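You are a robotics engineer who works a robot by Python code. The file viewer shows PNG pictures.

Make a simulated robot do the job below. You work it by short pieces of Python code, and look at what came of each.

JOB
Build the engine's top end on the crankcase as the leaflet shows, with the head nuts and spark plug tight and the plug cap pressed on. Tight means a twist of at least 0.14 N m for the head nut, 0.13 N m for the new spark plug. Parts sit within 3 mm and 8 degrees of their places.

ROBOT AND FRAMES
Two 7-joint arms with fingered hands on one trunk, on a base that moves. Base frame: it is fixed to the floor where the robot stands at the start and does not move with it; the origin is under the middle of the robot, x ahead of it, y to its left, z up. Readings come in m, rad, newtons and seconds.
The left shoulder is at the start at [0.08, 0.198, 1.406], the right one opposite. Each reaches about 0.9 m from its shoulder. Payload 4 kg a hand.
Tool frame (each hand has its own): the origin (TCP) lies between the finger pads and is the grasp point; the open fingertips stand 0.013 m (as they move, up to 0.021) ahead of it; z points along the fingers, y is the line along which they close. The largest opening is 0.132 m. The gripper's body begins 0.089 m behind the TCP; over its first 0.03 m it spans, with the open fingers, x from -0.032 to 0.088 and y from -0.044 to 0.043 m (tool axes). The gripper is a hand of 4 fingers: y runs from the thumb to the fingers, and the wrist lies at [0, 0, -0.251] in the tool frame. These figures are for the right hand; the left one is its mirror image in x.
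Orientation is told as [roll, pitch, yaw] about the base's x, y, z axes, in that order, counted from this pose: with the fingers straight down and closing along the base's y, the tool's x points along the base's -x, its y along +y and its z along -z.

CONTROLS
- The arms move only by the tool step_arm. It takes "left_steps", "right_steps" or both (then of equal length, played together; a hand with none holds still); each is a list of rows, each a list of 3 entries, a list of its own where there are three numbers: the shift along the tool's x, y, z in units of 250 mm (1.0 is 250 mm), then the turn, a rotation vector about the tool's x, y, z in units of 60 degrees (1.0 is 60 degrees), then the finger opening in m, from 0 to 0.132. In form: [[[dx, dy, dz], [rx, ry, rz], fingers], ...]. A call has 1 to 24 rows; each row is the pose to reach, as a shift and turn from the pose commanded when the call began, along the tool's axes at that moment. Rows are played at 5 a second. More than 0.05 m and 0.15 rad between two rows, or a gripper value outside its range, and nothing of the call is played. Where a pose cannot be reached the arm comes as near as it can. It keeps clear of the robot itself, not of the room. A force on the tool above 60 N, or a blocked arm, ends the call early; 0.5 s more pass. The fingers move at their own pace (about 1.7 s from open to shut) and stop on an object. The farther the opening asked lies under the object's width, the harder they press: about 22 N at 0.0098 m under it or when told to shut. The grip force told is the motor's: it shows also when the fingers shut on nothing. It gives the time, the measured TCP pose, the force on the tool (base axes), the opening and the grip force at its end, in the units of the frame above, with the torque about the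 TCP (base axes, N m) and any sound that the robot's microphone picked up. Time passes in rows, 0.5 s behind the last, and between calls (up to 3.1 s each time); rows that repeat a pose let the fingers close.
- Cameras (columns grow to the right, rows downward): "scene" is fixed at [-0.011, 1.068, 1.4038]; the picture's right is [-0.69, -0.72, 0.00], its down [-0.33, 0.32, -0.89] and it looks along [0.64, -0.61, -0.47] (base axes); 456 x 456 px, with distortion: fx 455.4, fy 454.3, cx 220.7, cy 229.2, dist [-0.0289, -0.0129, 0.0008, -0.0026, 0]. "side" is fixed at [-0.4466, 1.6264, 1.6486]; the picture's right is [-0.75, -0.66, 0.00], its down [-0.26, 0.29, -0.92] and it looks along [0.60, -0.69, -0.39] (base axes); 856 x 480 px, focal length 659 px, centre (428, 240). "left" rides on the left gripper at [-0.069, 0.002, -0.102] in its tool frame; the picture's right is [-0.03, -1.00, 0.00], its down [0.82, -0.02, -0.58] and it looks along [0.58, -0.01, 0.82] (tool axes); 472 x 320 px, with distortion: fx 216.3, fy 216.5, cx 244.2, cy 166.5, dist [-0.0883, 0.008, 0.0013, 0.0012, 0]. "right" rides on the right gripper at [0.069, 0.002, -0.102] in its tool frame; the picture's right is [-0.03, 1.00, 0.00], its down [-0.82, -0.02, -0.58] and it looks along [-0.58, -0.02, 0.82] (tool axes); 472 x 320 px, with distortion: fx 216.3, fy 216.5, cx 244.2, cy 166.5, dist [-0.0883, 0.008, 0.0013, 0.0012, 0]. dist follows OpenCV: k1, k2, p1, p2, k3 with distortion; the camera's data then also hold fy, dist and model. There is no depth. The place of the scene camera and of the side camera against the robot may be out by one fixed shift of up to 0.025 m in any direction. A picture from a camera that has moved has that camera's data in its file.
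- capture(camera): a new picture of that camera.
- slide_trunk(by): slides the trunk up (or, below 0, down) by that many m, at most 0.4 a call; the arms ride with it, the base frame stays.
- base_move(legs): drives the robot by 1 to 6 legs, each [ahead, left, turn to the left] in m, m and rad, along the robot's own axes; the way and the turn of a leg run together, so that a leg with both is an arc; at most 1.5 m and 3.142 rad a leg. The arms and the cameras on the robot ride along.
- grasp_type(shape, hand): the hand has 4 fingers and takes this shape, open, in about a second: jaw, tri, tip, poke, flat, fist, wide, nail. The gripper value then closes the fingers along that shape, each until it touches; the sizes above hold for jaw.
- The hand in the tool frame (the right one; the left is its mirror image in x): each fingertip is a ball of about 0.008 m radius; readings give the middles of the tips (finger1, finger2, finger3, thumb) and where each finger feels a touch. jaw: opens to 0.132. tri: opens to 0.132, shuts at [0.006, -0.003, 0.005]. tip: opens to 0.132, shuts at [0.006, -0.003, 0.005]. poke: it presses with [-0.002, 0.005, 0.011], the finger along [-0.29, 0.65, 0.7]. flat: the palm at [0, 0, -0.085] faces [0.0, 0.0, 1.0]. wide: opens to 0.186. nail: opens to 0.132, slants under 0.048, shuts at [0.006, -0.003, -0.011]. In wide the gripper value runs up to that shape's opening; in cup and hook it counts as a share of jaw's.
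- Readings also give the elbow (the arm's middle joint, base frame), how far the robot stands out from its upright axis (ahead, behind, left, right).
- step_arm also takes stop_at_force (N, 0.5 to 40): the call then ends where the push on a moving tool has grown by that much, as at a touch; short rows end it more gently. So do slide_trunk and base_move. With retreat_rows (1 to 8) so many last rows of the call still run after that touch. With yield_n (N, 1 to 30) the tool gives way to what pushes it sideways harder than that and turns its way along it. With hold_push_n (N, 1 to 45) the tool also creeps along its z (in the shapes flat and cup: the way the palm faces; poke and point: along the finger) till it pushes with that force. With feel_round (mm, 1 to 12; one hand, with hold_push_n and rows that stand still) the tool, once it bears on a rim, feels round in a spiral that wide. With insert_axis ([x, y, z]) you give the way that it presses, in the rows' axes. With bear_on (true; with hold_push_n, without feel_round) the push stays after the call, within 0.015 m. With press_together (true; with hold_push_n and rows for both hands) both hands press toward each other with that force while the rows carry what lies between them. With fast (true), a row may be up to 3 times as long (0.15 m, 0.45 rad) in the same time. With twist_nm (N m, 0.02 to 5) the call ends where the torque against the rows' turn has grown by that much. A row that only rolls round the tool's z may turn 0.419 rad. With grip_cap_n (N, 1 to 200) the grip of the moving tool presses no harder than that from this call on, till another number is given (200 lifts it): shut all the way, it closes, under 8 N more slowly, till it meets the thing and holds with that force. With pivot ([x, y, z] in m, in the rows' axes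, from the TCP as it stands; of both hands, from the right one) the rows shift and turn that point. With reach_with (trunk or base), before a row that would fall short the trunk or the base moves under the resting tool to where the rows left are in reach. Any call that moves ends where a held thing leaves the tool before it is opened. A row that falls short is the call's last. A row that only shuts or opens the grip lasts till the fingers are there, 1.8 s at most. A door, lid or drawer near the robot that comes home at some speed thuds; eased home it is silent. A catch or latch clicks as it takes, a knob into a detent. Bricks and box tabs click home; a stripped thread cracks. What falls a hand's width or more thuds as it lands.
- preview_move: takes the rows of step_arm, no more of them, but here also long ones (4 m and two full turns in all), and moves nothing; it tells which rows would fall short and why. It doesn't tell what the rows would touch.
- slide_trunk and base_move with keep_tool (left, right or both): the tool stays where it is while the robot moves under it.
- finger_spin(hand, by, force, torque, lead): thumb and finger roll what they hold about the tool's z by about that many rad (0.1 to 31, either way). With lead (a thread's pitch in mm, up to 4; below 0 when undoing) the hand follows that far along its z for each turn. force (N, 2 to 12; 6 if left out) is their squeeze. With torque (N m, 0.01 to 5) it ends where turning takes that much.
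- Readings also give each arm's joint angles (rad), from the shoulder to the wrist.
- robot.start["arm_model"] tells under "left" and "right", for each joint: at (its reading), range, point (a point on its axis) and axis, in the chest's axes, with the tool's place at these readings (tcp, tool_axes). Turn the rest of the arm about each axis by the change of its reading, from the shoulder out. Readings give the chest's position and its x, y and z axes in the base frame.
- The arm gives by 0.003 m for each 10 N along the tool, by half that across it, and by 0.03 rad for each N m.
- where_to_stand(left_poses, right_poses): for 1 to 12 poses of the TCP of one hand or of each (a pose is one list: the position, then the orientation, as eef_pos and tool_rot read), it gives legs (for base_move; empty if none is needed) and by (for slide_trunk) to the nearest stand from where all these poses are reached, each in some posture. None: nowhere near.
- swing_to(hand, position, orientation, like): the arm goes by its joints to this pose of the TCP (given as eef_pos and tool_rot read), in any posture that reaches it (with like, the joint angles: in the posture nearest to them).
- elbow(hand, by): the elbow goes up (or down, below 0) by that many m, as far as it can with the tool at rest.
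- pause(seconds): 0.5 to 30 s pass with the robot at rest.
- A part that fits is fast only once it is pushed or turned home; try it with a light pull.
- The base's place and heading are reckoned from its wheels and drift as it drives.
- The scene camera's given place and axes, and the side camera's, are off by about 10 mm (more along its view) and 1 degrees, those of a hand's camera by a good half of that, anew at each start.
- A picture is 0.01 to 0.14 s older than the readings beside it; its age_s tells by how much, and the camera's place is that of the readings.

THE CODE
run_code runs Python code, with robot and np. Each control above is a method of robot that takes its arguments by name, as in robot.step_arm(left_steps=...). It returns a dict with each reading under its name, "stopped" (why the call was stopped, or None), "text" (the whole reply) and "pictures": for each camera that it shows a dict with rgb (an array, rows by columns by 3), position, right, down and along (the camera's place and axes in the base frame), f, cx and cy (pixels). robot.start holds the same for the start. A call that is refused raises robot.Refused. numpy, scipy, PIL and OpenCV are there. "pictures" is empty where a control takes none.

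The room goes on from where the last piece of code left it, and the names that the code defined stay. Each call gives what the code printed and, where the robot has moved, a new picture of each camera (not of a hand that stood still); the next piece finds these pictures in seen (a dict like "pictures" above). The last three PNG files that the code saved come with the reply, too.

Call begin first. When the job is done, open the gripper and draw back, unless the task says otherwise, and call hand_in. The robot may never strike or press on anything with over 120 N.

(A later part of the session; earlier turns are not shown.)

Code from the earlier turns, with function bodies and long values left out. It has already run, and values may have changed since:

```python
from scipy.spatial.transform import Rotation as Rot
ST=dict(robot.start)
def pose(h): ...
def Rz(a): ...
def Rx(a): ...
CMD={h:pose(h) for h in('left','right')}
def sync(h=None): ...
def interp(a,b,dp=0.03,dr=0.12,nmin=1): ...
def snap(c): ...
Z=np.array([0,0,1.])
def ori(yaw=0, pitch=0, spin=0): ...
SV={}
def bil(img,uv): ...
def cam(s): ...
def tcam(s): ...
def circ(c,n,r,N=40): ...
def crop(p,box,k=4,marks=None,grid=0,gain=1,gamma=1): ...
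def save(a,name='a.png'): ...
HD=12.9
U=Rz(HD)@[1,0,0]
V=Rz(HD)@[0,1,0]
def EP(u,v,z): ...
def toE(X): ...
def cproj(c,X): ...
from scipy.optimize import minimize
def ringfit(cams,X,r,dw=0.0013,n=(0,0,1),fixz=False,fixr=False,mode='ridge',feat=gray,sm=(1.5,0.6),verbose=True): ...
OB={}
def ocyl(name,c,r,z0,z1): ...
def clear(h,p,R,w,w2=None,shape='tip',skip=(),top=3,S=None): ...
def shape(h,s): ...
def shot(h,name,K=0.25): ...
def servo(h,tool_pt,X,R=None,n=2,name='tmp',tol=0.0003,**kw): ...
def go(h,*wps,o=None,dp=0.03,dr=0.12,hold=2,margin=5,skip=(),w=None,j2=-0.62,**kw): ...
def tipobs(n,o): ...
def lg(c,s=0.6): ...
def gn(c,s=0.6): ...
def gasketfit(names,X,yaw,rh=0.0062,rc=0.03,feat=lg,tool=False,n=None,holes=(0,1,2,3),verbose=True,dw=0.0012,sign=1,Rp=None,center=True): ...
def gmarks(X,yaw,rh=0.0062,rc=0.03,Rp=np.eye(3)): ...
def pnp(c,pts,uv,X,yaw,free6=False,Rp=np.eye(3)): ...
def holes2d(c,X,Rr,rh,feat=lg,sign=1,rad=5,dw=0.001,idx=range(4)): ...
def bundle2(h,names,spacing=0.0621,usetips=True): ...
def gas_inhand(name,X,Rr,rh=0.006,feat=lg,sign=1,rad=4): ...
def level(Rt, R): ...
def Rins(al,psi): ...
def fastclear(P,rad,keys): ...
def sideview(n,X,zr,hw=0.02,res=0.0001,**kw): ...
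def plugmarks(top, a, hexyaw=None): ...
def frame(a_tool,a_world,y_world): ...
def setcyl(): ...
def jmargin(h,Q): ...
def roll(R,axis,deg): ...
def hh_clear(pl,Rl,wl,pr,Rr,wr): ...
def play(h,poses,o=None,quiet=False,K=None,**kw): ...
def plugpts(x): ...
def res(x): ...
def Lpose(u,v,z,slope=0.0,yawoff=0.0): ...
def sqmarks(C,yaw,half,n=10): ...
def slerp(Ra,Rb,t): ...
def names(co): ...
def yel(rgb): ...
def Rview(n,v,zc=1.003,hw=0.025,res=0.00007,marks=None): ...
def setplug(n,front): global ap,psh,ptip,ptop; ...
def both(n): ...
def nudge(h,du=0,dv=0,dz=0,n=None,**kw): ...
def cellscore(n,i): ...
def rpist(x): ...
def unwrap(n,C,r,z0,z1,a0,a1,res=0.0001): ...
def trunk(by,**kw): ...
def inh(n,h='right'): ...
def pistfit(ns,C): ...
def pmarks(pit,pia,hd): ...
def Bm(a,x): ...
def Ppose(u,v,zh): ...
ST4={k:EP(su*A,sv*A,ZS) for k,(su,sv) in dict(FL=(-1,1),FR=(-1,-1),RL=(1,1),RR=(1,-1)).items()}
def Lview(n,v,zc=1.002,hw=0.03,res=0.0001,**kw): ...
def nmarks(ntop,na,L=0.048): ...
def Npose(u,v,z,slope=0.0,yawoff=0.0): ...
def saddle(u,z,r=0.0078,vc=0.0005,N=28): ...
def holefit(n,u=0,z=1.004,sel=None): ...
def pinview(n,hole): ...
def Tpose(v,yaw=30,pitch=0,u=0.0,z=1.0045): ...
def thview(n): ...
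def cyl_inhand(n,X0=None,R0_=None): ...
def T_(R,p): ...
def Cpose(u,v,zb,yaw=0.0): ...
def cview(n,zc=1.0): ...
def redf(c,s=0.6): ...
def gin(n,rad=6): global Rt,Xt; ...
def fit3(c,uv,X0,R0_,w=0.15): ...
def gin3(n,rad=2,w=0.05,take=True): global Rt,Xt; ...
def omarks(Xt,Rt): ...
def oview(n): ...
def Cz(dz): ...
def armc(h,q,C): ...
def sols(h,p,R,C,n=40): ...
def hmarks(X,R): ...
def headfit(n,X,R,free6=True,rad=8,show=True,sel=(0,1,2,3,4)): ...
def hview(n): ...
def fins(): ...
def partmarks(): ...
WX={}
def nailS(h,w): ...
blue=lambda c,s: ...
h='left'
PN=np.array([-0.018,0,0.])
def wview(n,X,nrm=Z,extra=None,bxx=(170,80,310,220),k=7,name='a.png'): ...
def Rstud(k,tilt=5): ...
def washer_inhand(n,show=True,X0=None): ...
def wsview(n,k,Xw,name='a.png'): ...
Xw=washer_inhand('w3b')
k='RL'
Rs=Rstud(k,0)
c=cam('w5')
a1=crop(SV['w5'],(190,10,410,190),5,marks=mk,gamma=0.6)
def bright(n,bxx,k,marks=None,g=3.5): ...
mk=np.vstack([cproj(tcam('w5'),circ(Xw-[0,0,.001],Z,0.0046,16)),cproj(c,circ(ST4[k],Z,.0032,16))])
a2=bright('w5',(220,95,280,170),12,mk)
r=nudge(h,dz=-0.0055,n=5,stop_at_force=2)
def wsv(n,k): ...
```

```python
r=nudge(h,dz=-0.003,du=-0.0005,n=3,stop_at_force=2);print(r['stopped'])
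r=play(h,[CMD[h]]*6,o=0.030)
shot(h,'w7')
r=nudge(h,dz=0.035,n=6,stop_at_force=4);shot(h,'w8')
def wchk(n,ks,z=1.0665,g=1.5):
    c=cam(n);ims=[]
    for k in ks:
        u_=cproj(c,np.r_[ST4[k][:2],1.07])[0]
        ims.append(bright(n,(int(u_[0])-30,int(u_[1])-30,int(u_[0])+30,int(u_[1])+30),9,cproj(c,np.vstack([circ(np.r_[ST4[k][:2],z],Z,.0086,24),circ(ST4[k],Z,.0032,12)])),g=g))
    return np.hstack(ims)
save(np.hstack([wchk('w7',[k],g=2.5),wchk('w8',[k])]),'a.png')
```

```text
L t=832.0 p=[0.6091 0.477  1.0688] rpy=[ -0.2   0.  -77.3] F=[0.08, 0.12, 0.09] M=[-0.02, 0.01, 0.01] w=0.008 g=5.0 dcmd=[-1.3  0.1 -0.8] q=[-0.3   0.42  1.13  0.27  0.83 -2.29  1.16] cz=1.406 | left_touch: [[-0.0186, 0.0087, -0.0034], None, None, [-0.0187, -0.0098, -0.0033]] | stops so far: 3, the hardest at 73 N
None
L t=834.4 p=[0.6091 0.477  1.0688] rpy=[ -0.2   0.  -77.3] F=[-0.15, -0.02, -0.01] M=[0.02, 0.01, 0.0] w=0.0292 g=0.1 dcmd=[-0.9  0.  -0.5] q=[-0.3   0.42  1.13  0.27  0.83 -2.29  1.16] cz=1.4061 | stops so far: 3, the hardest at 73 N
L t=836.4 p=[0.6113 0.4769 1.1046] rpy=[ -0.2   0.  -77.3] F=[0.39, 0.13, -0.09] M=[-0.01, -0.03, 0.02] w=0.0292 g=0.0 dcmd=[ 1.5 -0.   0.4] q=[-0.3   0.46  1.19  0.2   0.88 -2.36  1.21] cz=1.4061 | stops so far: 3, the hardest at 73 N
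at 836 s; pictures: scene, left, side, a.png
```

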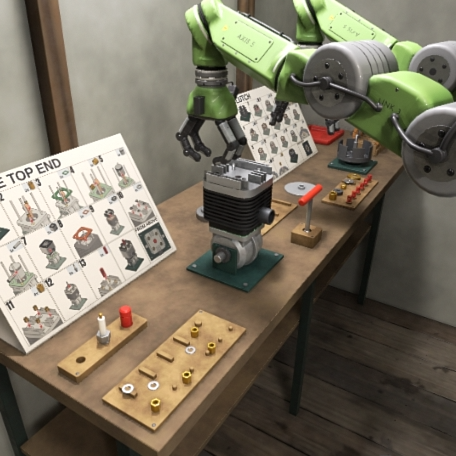

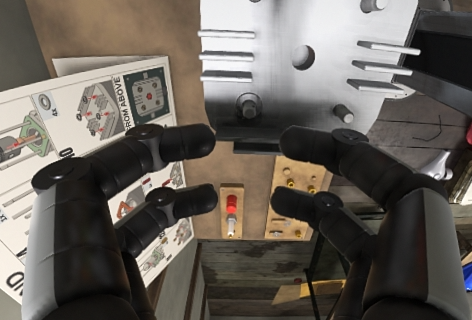

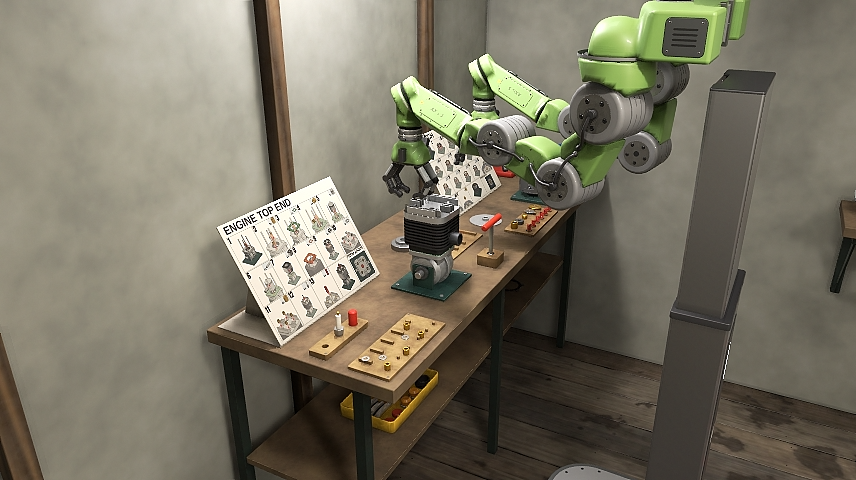

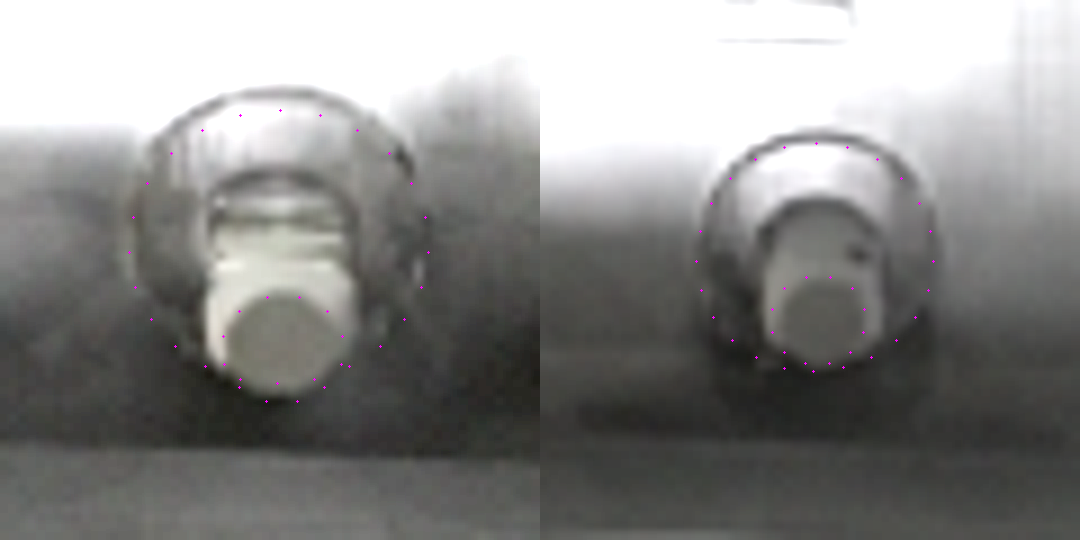

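```python
def toboard(R,X,z=0.90,o=0.028):
    go(h,(EP(-0.02,0.16,1.12),slerpR(CMD[h][1],R,0.4)),(EP(-0.05,0.27,1.04),slerpR(CMD[h][1],R,0.75)),(np.r_[X[:2],z+0.03]-R@PN,R),(np.r_[X[:2],z]-R@PN,R),o=o,quiet=True)
def slerpR(a,b,t): return a@Rot.from_rotvec(Rot.from_matrix(a.T@b).as_rotvec()*t).as_matrix()
def wmeas(n,X): return ringfit([n],X,0.0086,dw=0.0008,mode='brightin',feat=blue,fixz=True,fixr=True)[:3]
def pick_rail(k,tag):
    X=WX[k].copy();Rw=ori(0,0,-180)
    toboard(Rw,X,0.885);shot(h,tag+'0');X=wmeas(tag+'0',X)
    servo(h,PN,np.r_[X[:2],0.871],Rw,name=tag+'1');X=wmeas(tag+'1',X)
    p=np.r_[X[:2],0.8638]-Rw@PN
    r=play(h,interp(CMD[h],(p,Rw),0.002,0.1)+[(p,Rw)]*2,stop_at_force=2);shot(h,tag+'2');X=wmeas(tag+'2',X)
    p_,R_=cam(tag+'2')['tp'];e=R_.T@(X-p_);print('in tool',e.round(4),r['stopped'])
    if r['stopped'] or abs(e[0]+0.018)>0.0015 or abs(e[1])>0.002: wview(tag+'2',X);return False
    r=play(h,[CMD[h]]*8,o=0.005,grip_cap_n=5)
    r=nudge(h,dz=0.014,n=4);shot(h,tag+'3');return 'left_touch' in r
ok=pick_rail('w1','wa');print(ok)
if ok:
    Xw=washer_inhand('wa3');OB.pop('w1')
    save(crop(SV['wa3'],(200,90,300,180),9,marks=cproj(tcam('wa3'),np.vstack([circ(Xw-[0,0,.001],Z,0.0086,24),circ(Xw-[0,0,.001],Z,0.0046,16)])),gamma=.8),'a.png')
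```

```text
[0.4377 0.8176 0.8673 0.0086] [62.]
servo err est [ 0.1  0.2 -0.5] meas [ 0.3  0.4 -1. ] F [0.2, 0.0, 0.4]
[0.4377 0.8185 0.8673 0.0086] [51.]
L t=845.1 p=[0.4544 0.8213 0.8633] rpy=[   0.2   -0.1 -167.1] F=[-0.02, -0.3, -0.1] M=[0.03, -0.03, 0.01] w=0.0286 g=0.1 dcmd=[-0.9 -1.3 -0.5] q=[ 0.45  0.2   0.55  0.84  0.64 -1.95 -1.36] cz=1.4064 | stops so far: 3, the hardest at 73 N
[0.4382 0.8191 0.8673 0.0086] [51.]
in tool [-0.0171 -0.001  -0.0037] None
L t=848.1 p=[0.4545 0.8213 0.8636] rpy=[   0.2    0.1 -167.1] F=[-0.02, -0.03, 0.42] M=[0.01, -0.02, 0.0] w=0.009 g=4.9 dcmd=[-0.6 -0.6 -0.1] q=[ 0.45  0.2   0.55  0.84  0.64 -1.95 -1.36] cz=1.4064 | left_touch: [[-0.0169, 0.009, -0.0033], None, None, [-0.017, -0.009, -0.0037]] | stops so far: 3, the hardest at 73 N
L t=849.4 p=[0.4556 0.8215 0.8776] rpy=[   0.2    0.1 -167.1] F=[-0.17, -0.33, 0.2] M=[0.01, 0.03, 0.03] w=0.0089 g=4.5 dcmd=[ 0.5 -0.4 -0.1] q=[ 0.45  0.19  0.59  0.86  0.66 -2.   -1.33] cz=1.4064 | left_touch: [[-0.0163, 0.0094, -0.0032], None, None, [-0.016, -0.0096, -0.0039]] | stops so far: 3, the hardest at 73 N
True
washer in hand [-0.0168 -0.0005 -0.0036] -75.4
at 849 s; pictures: scene, left, side, a.png
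```

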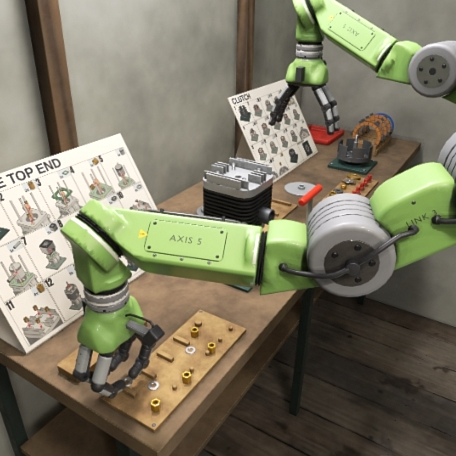

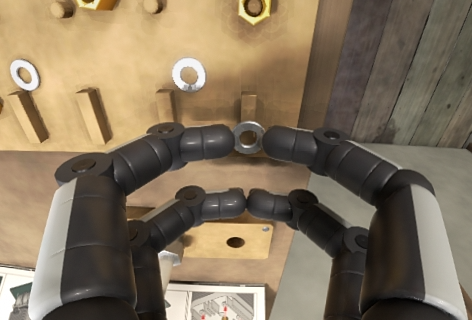

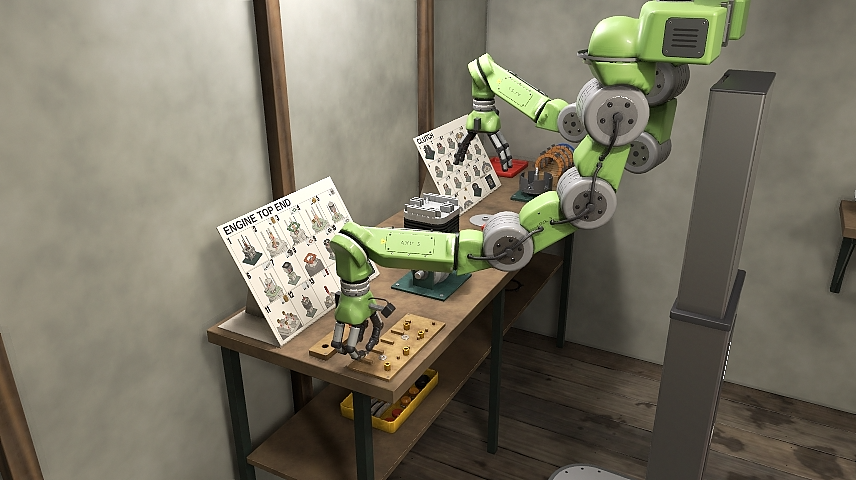

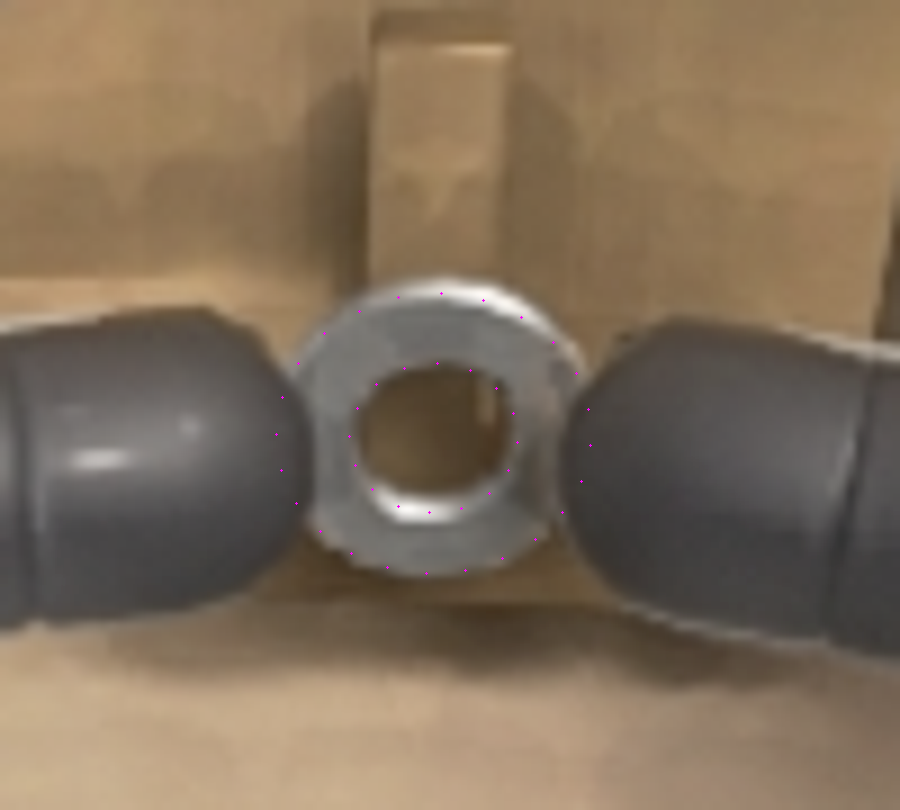

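```python
def tostud(k,Xw,tag,tilt=4,z=1.0812):
    Rs=Rstud(k,tilt);R0_=CMD[h][1]
    go(h,(CMD[h][0]+Z*0.05,None),margin=None,quiet=True)
    go(h,(EP(-0.04,0.26,1.08),slerpR(R0_,Rs,0.3)),(EP(0.0,0.15,1.115),slerpR(R0_,Rs,0.6)),(np.r_[ST4[k][:2],1.11]-Rs@Xw,Rs),quiet=True)
    servo(h,Xw,np.r_[ST4[k][:2],z+0.009],Rs,name=tag+'4',n=1)
    servo(h,Xw,np.r_[ST4[k][:2],z],Rs,name=tag+'5',stop_at_force=2);print(ST['left_touch'],ST['left_joint angles'],ST['chest position'])
    return Rs
k='RR';Rs=tostud(k,Xw,'wa');save(wsv('wa5',k),'a.png')
```

```text
servo err est [-0.9  0.1  0.2] meas [-1.9  0.3  0.4] F [-0.1, 0.0, 0.0]
servo err est [ 0.1 -0.5 -0.3] meas [ 0.1 -1.  -0.6] F [0.8, -0.2, -0.4]
[[-0.0167, 0.0079, -0.004], None, None, [-0.0178, -0.0094, -0.0035]] [-0.433, 0.613, 0.67, 0.567, 0.908, -2.299, -1.82] [0.0335, 0.3209, 1.4309]
washer-stud [-0.  -0.5  2.6]
at 859 s; pictures: scene, left, side, a.png
```

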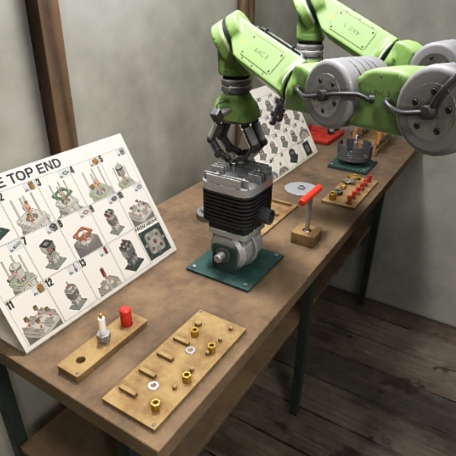

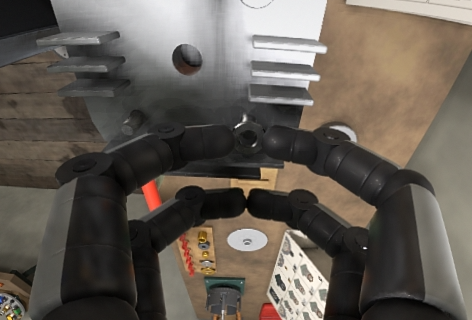

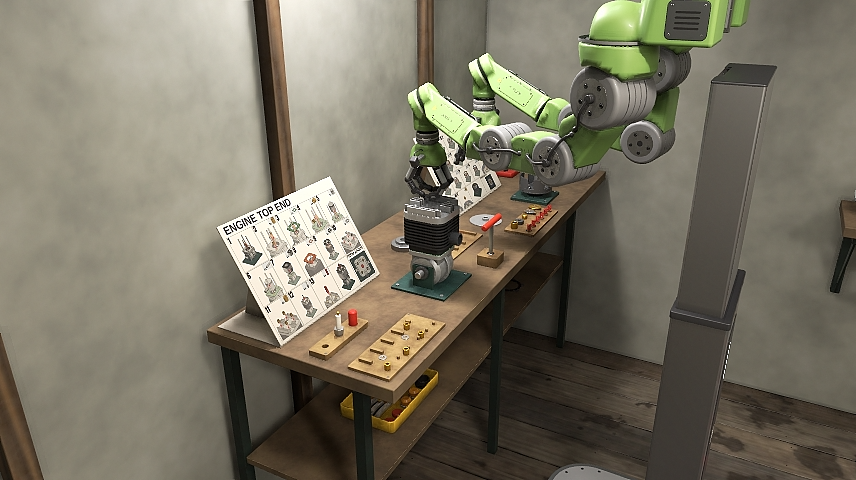

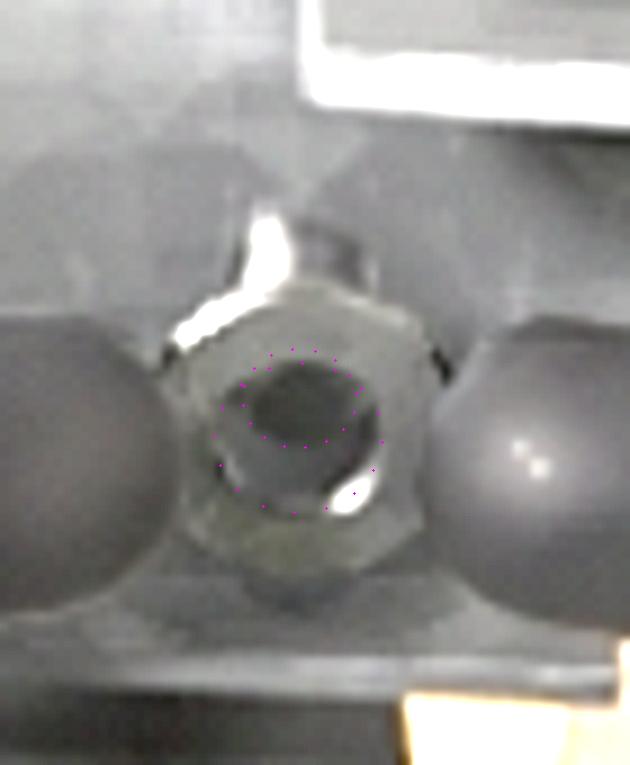

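```python
def drop_washer(k,tag,du=0,dv=0):
    if du or dv:nudge(h,du=du,dv=dv,quiet=True)
    r=nudge(h,dz=-0.0045,n=4,stop_at_force=2,quiet=True);shot(h,tag+'6');a=wsv(tag+'6',k)
    if r['stopped']:save(a,'a.png');return False
    r=nudge(h,dz=-0.003,n=3,stop_at_force=2);shot(h,tag+'7');b=wsv(tag+'7',k)
    save(np.hstack([a,b]),'a.png');return not r['stopped']
def release_washer(k,tag):
    r=play(h,[CMD[h]]*6,o=0.030)
    r=nudge(h,dz=0.035,n=6,stop_at_force=4);shot(h,tag+'8');save(wchk(tag+'8',[k],z=1.0655),'b.png')
ok=drop_washer(k,'wa',dv=0.0005)
t=ST['left_touch'];print(ok,t)
if ok and abs(t[0][2]+0.0035)<0.002: release_washer(k,'wa')
```

```text
washer-stud [-0.3 -0.1 -1.7]
L t=862.9 p=[0.6302 0.3821 1.0713] rpy=[  0.3   4.  103.1] F=[0.7, -0.37, 0.71] M=[0.0, -0.02, 0.03] w=0.0043 g=5.1 dcmd=[0.3 0.5 0.1] q=[-0.43  0.61  0.65  0.57  0.89 -2.28 -1.84] cz=1.4309 STOP: stopped in row 5 (left hand): the force on the tool changed by as much as was asked; the commanded pose now lies on the row's line, as far along as the tool got | left_touch: [[-0.0165, 0.003, -0.005], None, None, [-0.0169, -0.0045, -0.0062]] | stops so far: 3, the hardest at 73 N
washer-stud [ 0.3  0.5 -4.8]
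False [[-0.0165, 0.003, -0.005], None, None, [-0.0169, -0.0045, -0.0062]]
at 863 s; pictures: scene, left, side, a.png
```

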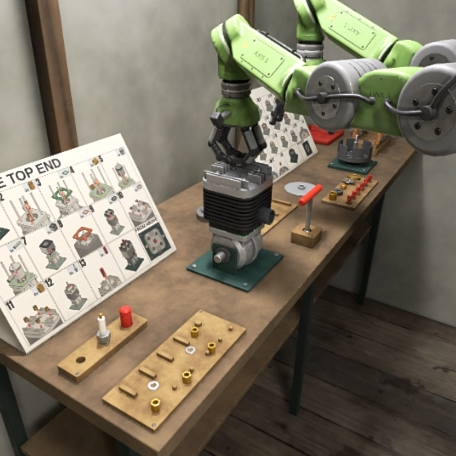

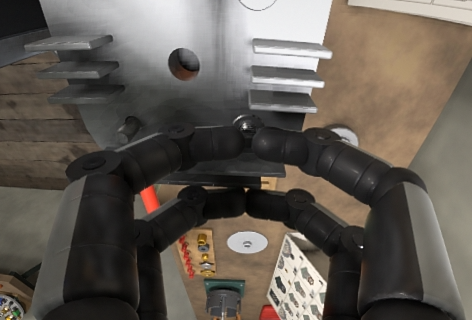

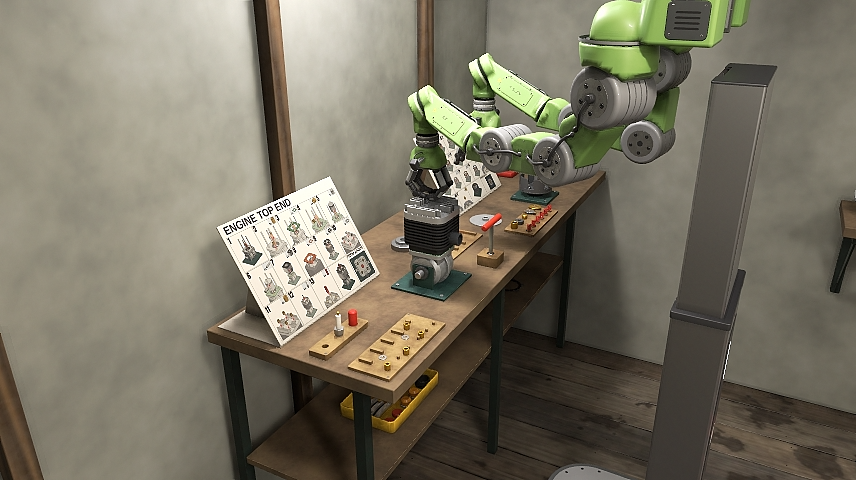

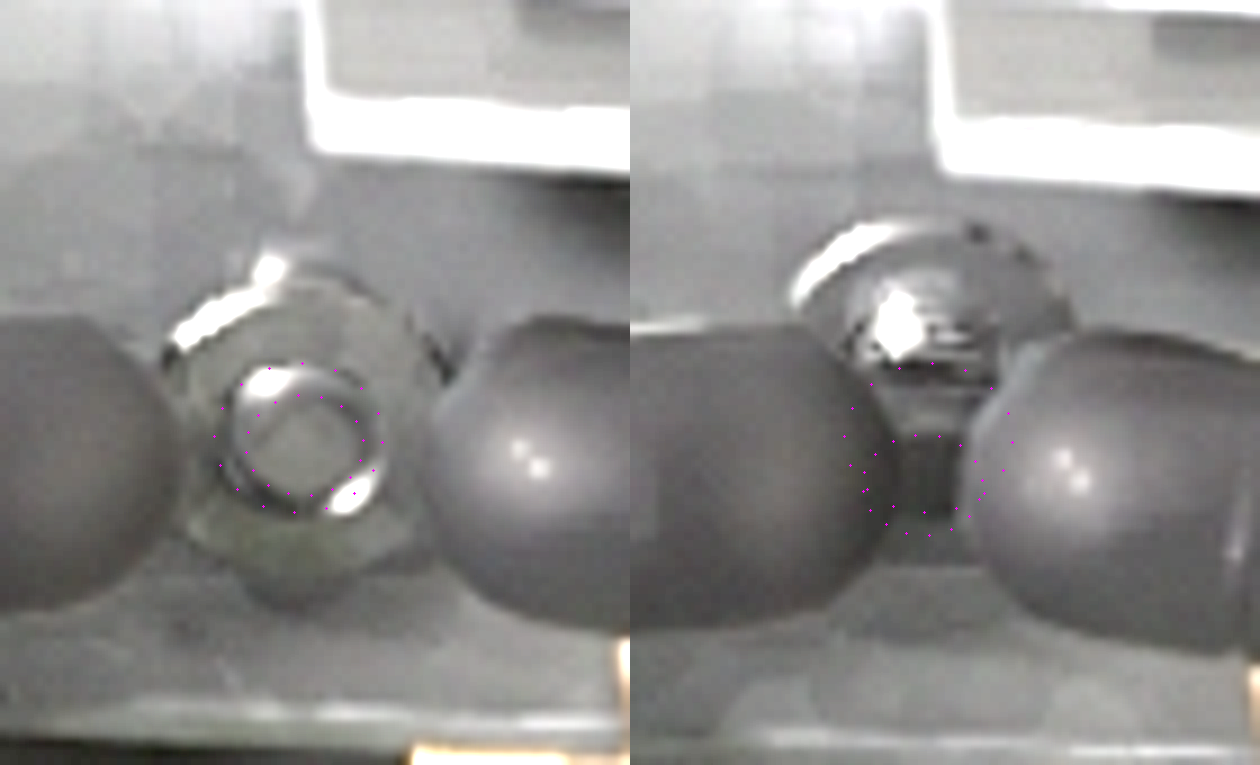

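```python
release_washer(k,'wa')
```

```text
L t=865.5 p=[0.63   0.3816 1.0713] rpy=[  0.5   4.  103.2] F=[0.26, -1.33, 0.63] M=[-0.07, -0.02, 0.0] w=0.029 g=0.1 dcmd=[-0.3 -0.7  0.1] q=[-0.43  0.61  0.65  0.57  0.89 -2.28 -1.84] cz=1.4313 | stops so far: 3, the hardest at 73 N
L t=867.5 p=[0.6307 0.3827 1.1055] rpy=[  0.5   4.1 103.2] F=[0.42, 0.38, 0.46] M=[0.01, 0.01, 0.0] w=0.029 g=0.0 dcmd=[ 0.4  0.4 -0.7] q=[-0.43  0.63  0.74  0.52  0.96 -2.37 -1.77] cz=1.4313 | stops so far: 3, the hardest at 73 N
at 868 s; pictures: scene, left, side, b.png
```

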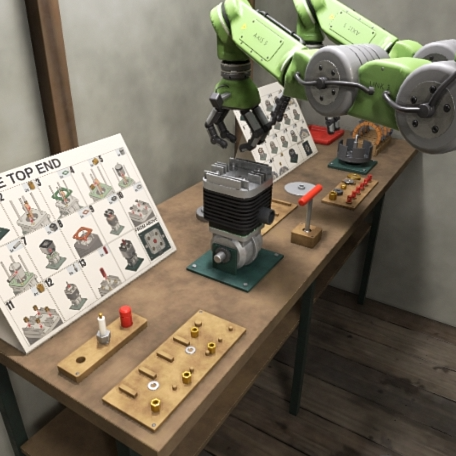

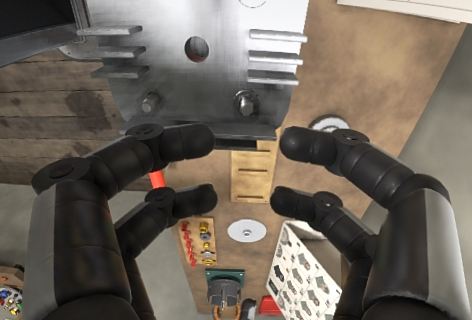

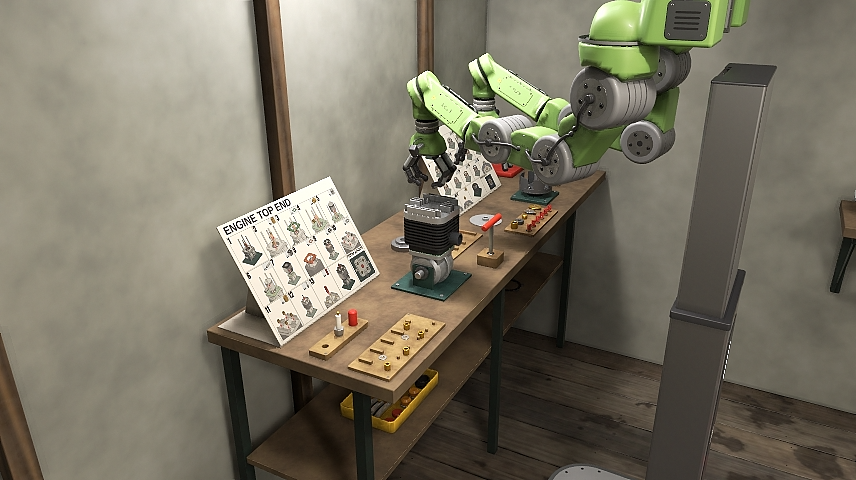

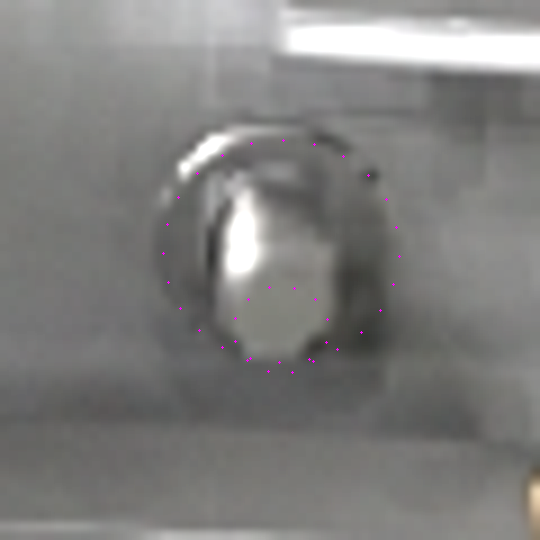

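```python
DEST={'w2':EP(-0.054,0.401,0.86),'w4':EP(-0.054,0.311,0.86)}
for k in DEST:
    R=ori(90,0,-180);p=np.r_[DEST[k][:2],0.858]-R@PN
    print(k,[clear('left',p,R,None,S=nailS('left',w),skip=('board','table','w2','w4'),top=2) for w in(0.028,0.012,0.0)])
BP=np.array([-0.018,0.028,0.0052])
for sgn in(1,-1):
    Rd=ori(0,22,-180)@Rx(15*sgn)
    print(sgn,[(Rd@np.array([x,y,0.0052]))[2].round(4) for x in(-.018,.018) for y in(.028,-.028)])
Rd=ori(0,22,-180)@Rx(15)
for k in DEST:
    e0=toE(WX[k]);e1=toE(DEST[k])
    for P in(WX[k],EP(e0[0],e1[1],0.86),EP(-0.07,e1[1],0.86),DEST[k]):
        p=np.r_[P[:2],0.8665]-Rd@BP
        print(k,clear('left',p,Rd,0.04,shape='tip',skip=('board','table','w2','w4'),top=2))
```

```text
w2 [[(5.4, 'rail0'), (6.9, 'n1')], [(5.3, 'rail0'), (12.0, 'n1')], [(5.3, 'rail0'), (14.2, 'rail1')]]
w4 [[(5.2, 'n2'), (5.4, 'rail2')], [(5.3, 'rail2'), (11.9, 'n2')], [(5.3, 'rail2'), (14.2, 'rail3')]]
1 [np.float64(-0.0181), np.float64(-0.0047), np.float64(-0.0046), np.float64(0.0088)]
-1 [np.float64(-0.0047), np.float64(-0.0181), np.float64(0.0088), np.float64(-0.0046)]
w2 [(2.7, 'rail1'), (17.4, 'peg1')]
w2 [(8.4, 'rail1'), (9.0, 'rail0')]
w2 [(3.3, 'rail1'), (7.1, 'rail0')]
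w2 [(3.3, 'rail1'), (7.1, 'rail0')]
w4 [(2.0, 'rail3'), (10.6, 'n3')]
w4 [(9.6, 'rail3'), (9.8, 'rail2')]
w4 [(3.3, 'rail3'), (7.1, 'rail2')]
w4 [(3.3, 'rail3'), (7.1, 'rail2')]
at 868 s; pictures: none, as the robot has not moved
```

```python
r=go(h,(EP(-0.02,0.16,1.12),slerpR(CMD[h][1],Rd,0.4)),(EP(-0.05,0.27,1.04),slerpR(CMD[h][1],Rd,0.75)),(np.r_[WX['w2'][:2],0.93]-Rd@BP,Rd),quiet=True)
r=shape(h,'tip')
r=go(h,(np.r_[WX['w2'][:2],0.888]-Rd@BP,Rd),o=0.04,grip_cap_n=20,hold=8)
print(ST['left_fingertips'])
shot(h,'d0');X=wmeas('d0',WX['w2']);wview('d0',X,bxx=(120,60,300,200),k=6);
```

```text
L t=876.0 p=[0.4276 0.8093 0.9047] rpy=[ -15.    22.1 -167. ] F=[0.03, 0.03, -0.03] M=[0.01, -0.04, 0.01] w=0.0394 g=0.0 dcmd=[-0.6 -0.3 -1.4] q=[ 0.4  -0.41  0.83  1.26  0.3  -1.46 -1.45] cz=1.4238 | stops so far: 3, the hardest at 73 N
[[-0.018, 0.0271, 0.0055], [0.0184, 0.0274, 0.0053], [0.0181, -0.027, 0.0053], [-0.0188, -0.0282, 0.0053]]
[0.4219 0.7833 0.8597 0.0086] [42.]
at 876 s; pictures: scene, left, side, a.png
```

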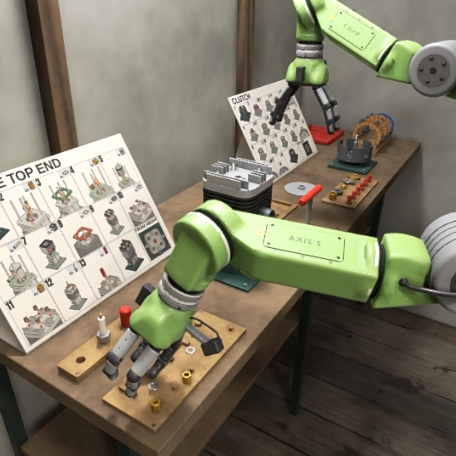

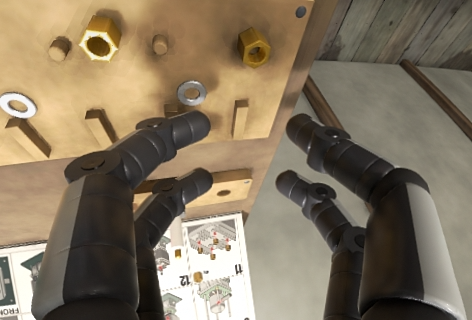

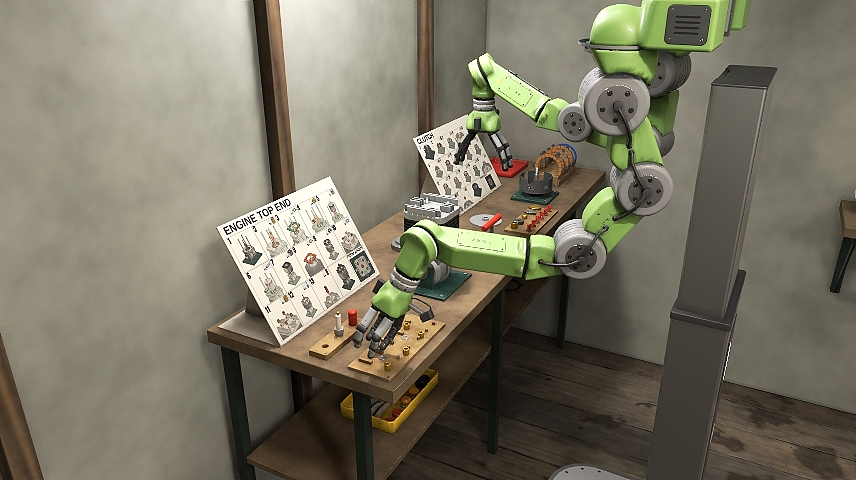

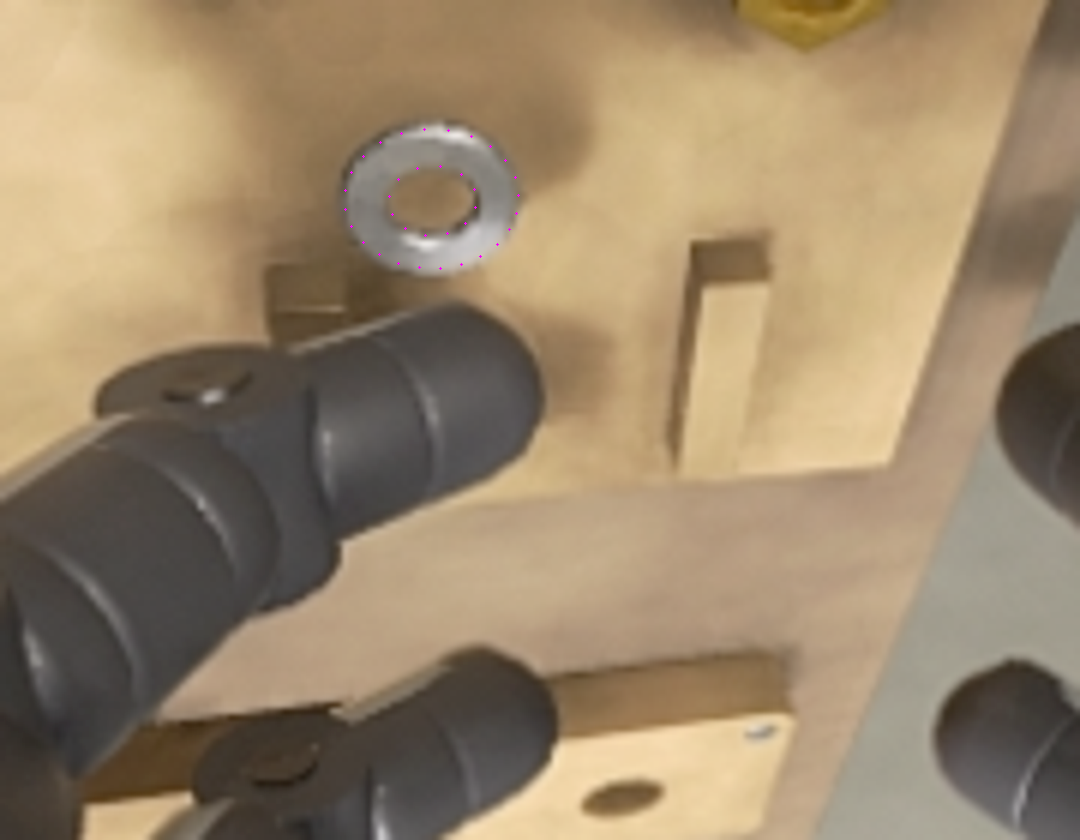

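```python
def drag(k,X,tag):
    BPm=np.array([-0.018,0.0275,0.0052])
    servo(h,BPm,np.r_[X[:2],0.872],Rd,name=tag+'1')
    r=nudge(h,dz=-0.009,n=9,stop_at_force=1.5);print(r['stopped'],(pose(h)[0]+Rd@BPm).round(4))
    if not r['stopped']: return
    sync(h);shot(h,tag+'2');pc,Rc=CMD[h];e0=toE(X);e1=toE(DEST[k])
    d1=V*(e1[1]-e0[1]);d2=d1+U*(e1[0]-e0[0])
    ps=[(pc+d1*t,Rc) for t in np.linspace(0,1,6)]+[(pc+d1+(d2-d1)*t,Rc) for t in np.linspace(0,1,11)[1:]]+[(pc+d2,Rc)]*2
    r=play(h,ps,hold_push_n=2,insert_axis=list(Rc.T@(-Z)));shot(h,tag+'3')
    r=nudge(h,dz=0.028,n=5);shot(h,tag+'4')
    Xn=ringfit([tag+'4'],DEST[k],0.0086,dw=0.0008,mode='brightin',feat=blue,fixz=True,fixr=True,sm=(3,1.5,0.6))[:3];print(np.round(toE(Xn),4))
    save(np.hstack([wview(tag+'2',X,bxx=(140,60,260,170),k=4,name=None),wview(tag+'3',Xn,bxx=(140,60,260,170),k=4,name=None),wview(tag+'4',Xn,bxx=(140,60,260,170),k=4,name=None)]),'a.png');return Xn
X2=drag('w2',X,'da')
```

```text
servo err est [-0.5  0.4  0.7] meas [-1.   0.8  1.5] F [0.5, 0.4, 0.8]
L t=879.5 p=[0.4281 0.8121 0.8856] rpy=[ -15.    21.9 -167.2] F=[-0.4, -0.2, -0.5] M=[0.01, 0.0, -0.01] w=0.0396 g=0.1 dcmd=[0.4 1.2 3.9] q=[ 0.4  -0.38  0.79  1.22  0.29 -1.4  -1.48] cz=1.4238 STOP: stopped in row 7 (left hand): the force on the tool changed by as much as was asked; the commanded pose now lies on the row's line, as far along as the tool got | stops so far: 3, the hardest at 73 N
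stopped in row 7 (left hand): the force on the tool changed by as much as was asked; the commanded pose now lies on the row's line, as far along as the tool got [0.4219 0.7848 0.8676]
L t=883.2 p=[0.4539 0.8303 0.8863] rpy=[ -15.    21.9 -167.4] F=[-1.01, 0.02, 2.69] M=[-0.03, 0.02, -0.01] w=0.0396 g=0.1 dcmd=[0.7 0.9 0.5] q=[ 0.4  -0.26  0.76  1.12  0.28 -1.39 -1.49] cz=1.4238 | left_touch: [[-0.021, 0.0279, 0.0135], None, None, None] | stops so far: 3, the hardest at 73 N
L t=884.7 p=[0.4533 0.8306 0.9133] rpy=[ -15.    21.9 -167.4] F=[0.0, -0.27, 0.1] M=[0.0, -0.01, 0.02] w=0.04 g=0.1 dcmd=[-0.6  0.6 -0.8] q=[ 0.41 -0.29  0.82  1.16  0.32 -1.48 -1.47] cz=1.4238 | stops so far: 3, the hardest at 73 N
[0.4473 0.8017 0.86   0.0086] [42.]
[-0.0538  0.4021  0.86  ]
at 885 s; pictures: scene, left, side, a.png
```

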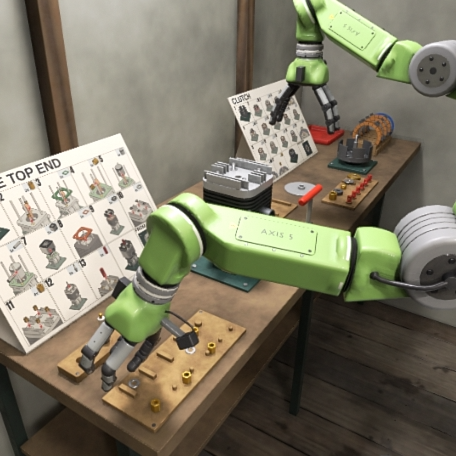

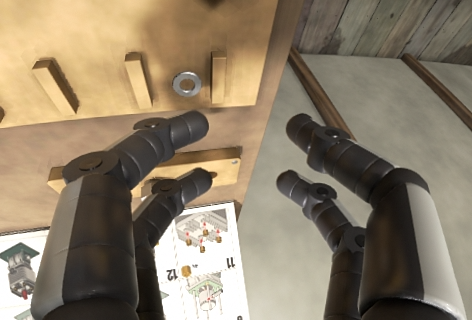

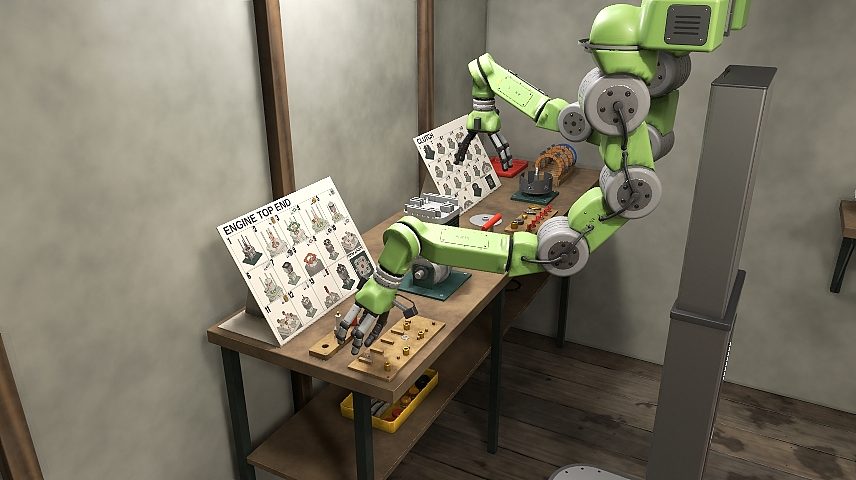

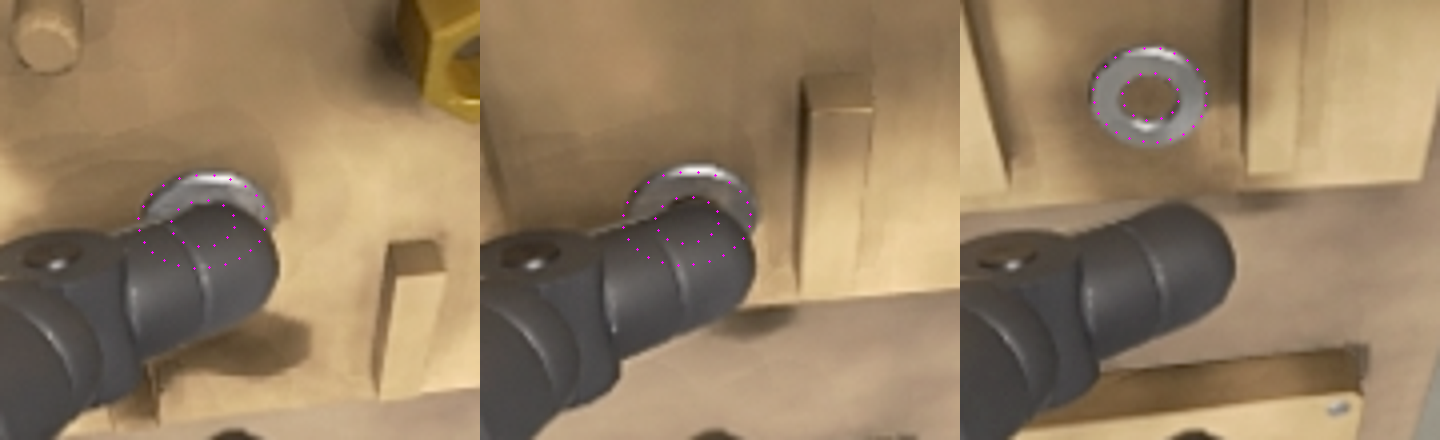

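```python
WX['w2']=X2;ocyl('w2',X2,0.0087,0.858,0.86)
r=go(h,(np.r_[WX['w4'][:2],0.90]-Rd@BP,Rd),(np.r_[WX['w4'][:2],0.888]-Rd@BP,Rd))
shot(h,'d1');X=wmeas('d1',WX['w4'])
X4=drag('w4',X,'db')
```

```text
pred q [ 0.12 -0.5   0.87  1.32  0.21 -1.53 -1.14] err 0.0002
L t=886.4 p=[0.4498 0.7144 0.9042] rpy=[ -15.    21.9 -167.2] F=[0.19, -0.06, -0.02] M=[0.01, -0.06, 0.0] w=0.04 g=0.1 dcmd=[ 1.7 -1.4 -1.9] q=[ 0.12 -0.5   0.87  1.31  0.21 -1.52 -1.15] cz=1.4238 | stops so far: 3, the hardest at 73 N
[0.4412 0.6884 0.86   0.0086] [57.]
servo err est [-0.1 -0.3  0. ] meas [-0.2 -0.8  0. ] F [-0.7, 0.1, 0.3]
L t=889.7 p=[0.4471 0.7145 0.8869] rpy=[ -15.    22.  -166.8] F=[0.7, -0.2, 0.2] M=[-0.03, 0.0, -0.01] w=0.0393 g=0.0 dcmd=[-0.2 -0.8  5.9] q=[ 0.12 -0.49  0.84  1.28  0.18 -1.46 -1.15] cz=1.4238 STOP: stopped in row 6 (left hand): the force on the tool changed by as much as was asked; the commanded pose now lies on the row's line, as far along as the tool got | left_touch: [[-0.0236, 0.0312, 0.0123], None, None, None] | stops so far: 3, the hardest at 73 N
stopped in row 6 (left hand): the force on the tool changed by as much as was asked; the commanded pose now lies on the row's line, as far along as the tool got [0.4409 0.6872 0.8689]
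L t=893.5 p=[0.4738 0.7382 0.8864] rpy=[ -14.8   21.9 -167. ] F=[-0.49, -0.48, 2.5] M=[-0.08, 0.03, -0.03] w=0.0393 g=0.0 dcmd=[ 0.3 -0.9 -0.8] q=[ 0.16 -0.36  0.81  1.18  0.19 -1.45 -1.2 ] cz=1.4238 | left_touch: [[-0.0219, 0.0285, 0.0145], None, None, None] | stops so far: 3, the hardest at 73 N
L t=895.4 p=[0.4744 0.738  0.9135] rpy=[ -15.    21.9 -166.8] F=[-0.06, -0.08, -0.17] M=[-0.01, -0.02, -0.02] w=0.0397 g=0.1 dcmd=[ 0.5 -0.4 -0.9] q=[ 0.16 -0.39  0.87  1.22  0.23 -1.53 -1.18] cz=1.4238 | stops so far: 3, the hardest at 73 N
[0.4666 0.7112 0.86   0.0086] [53.]
[-0.0552  0.3095  0.86  ]
at 895 s; pictures: scene, left, side, a.png
```

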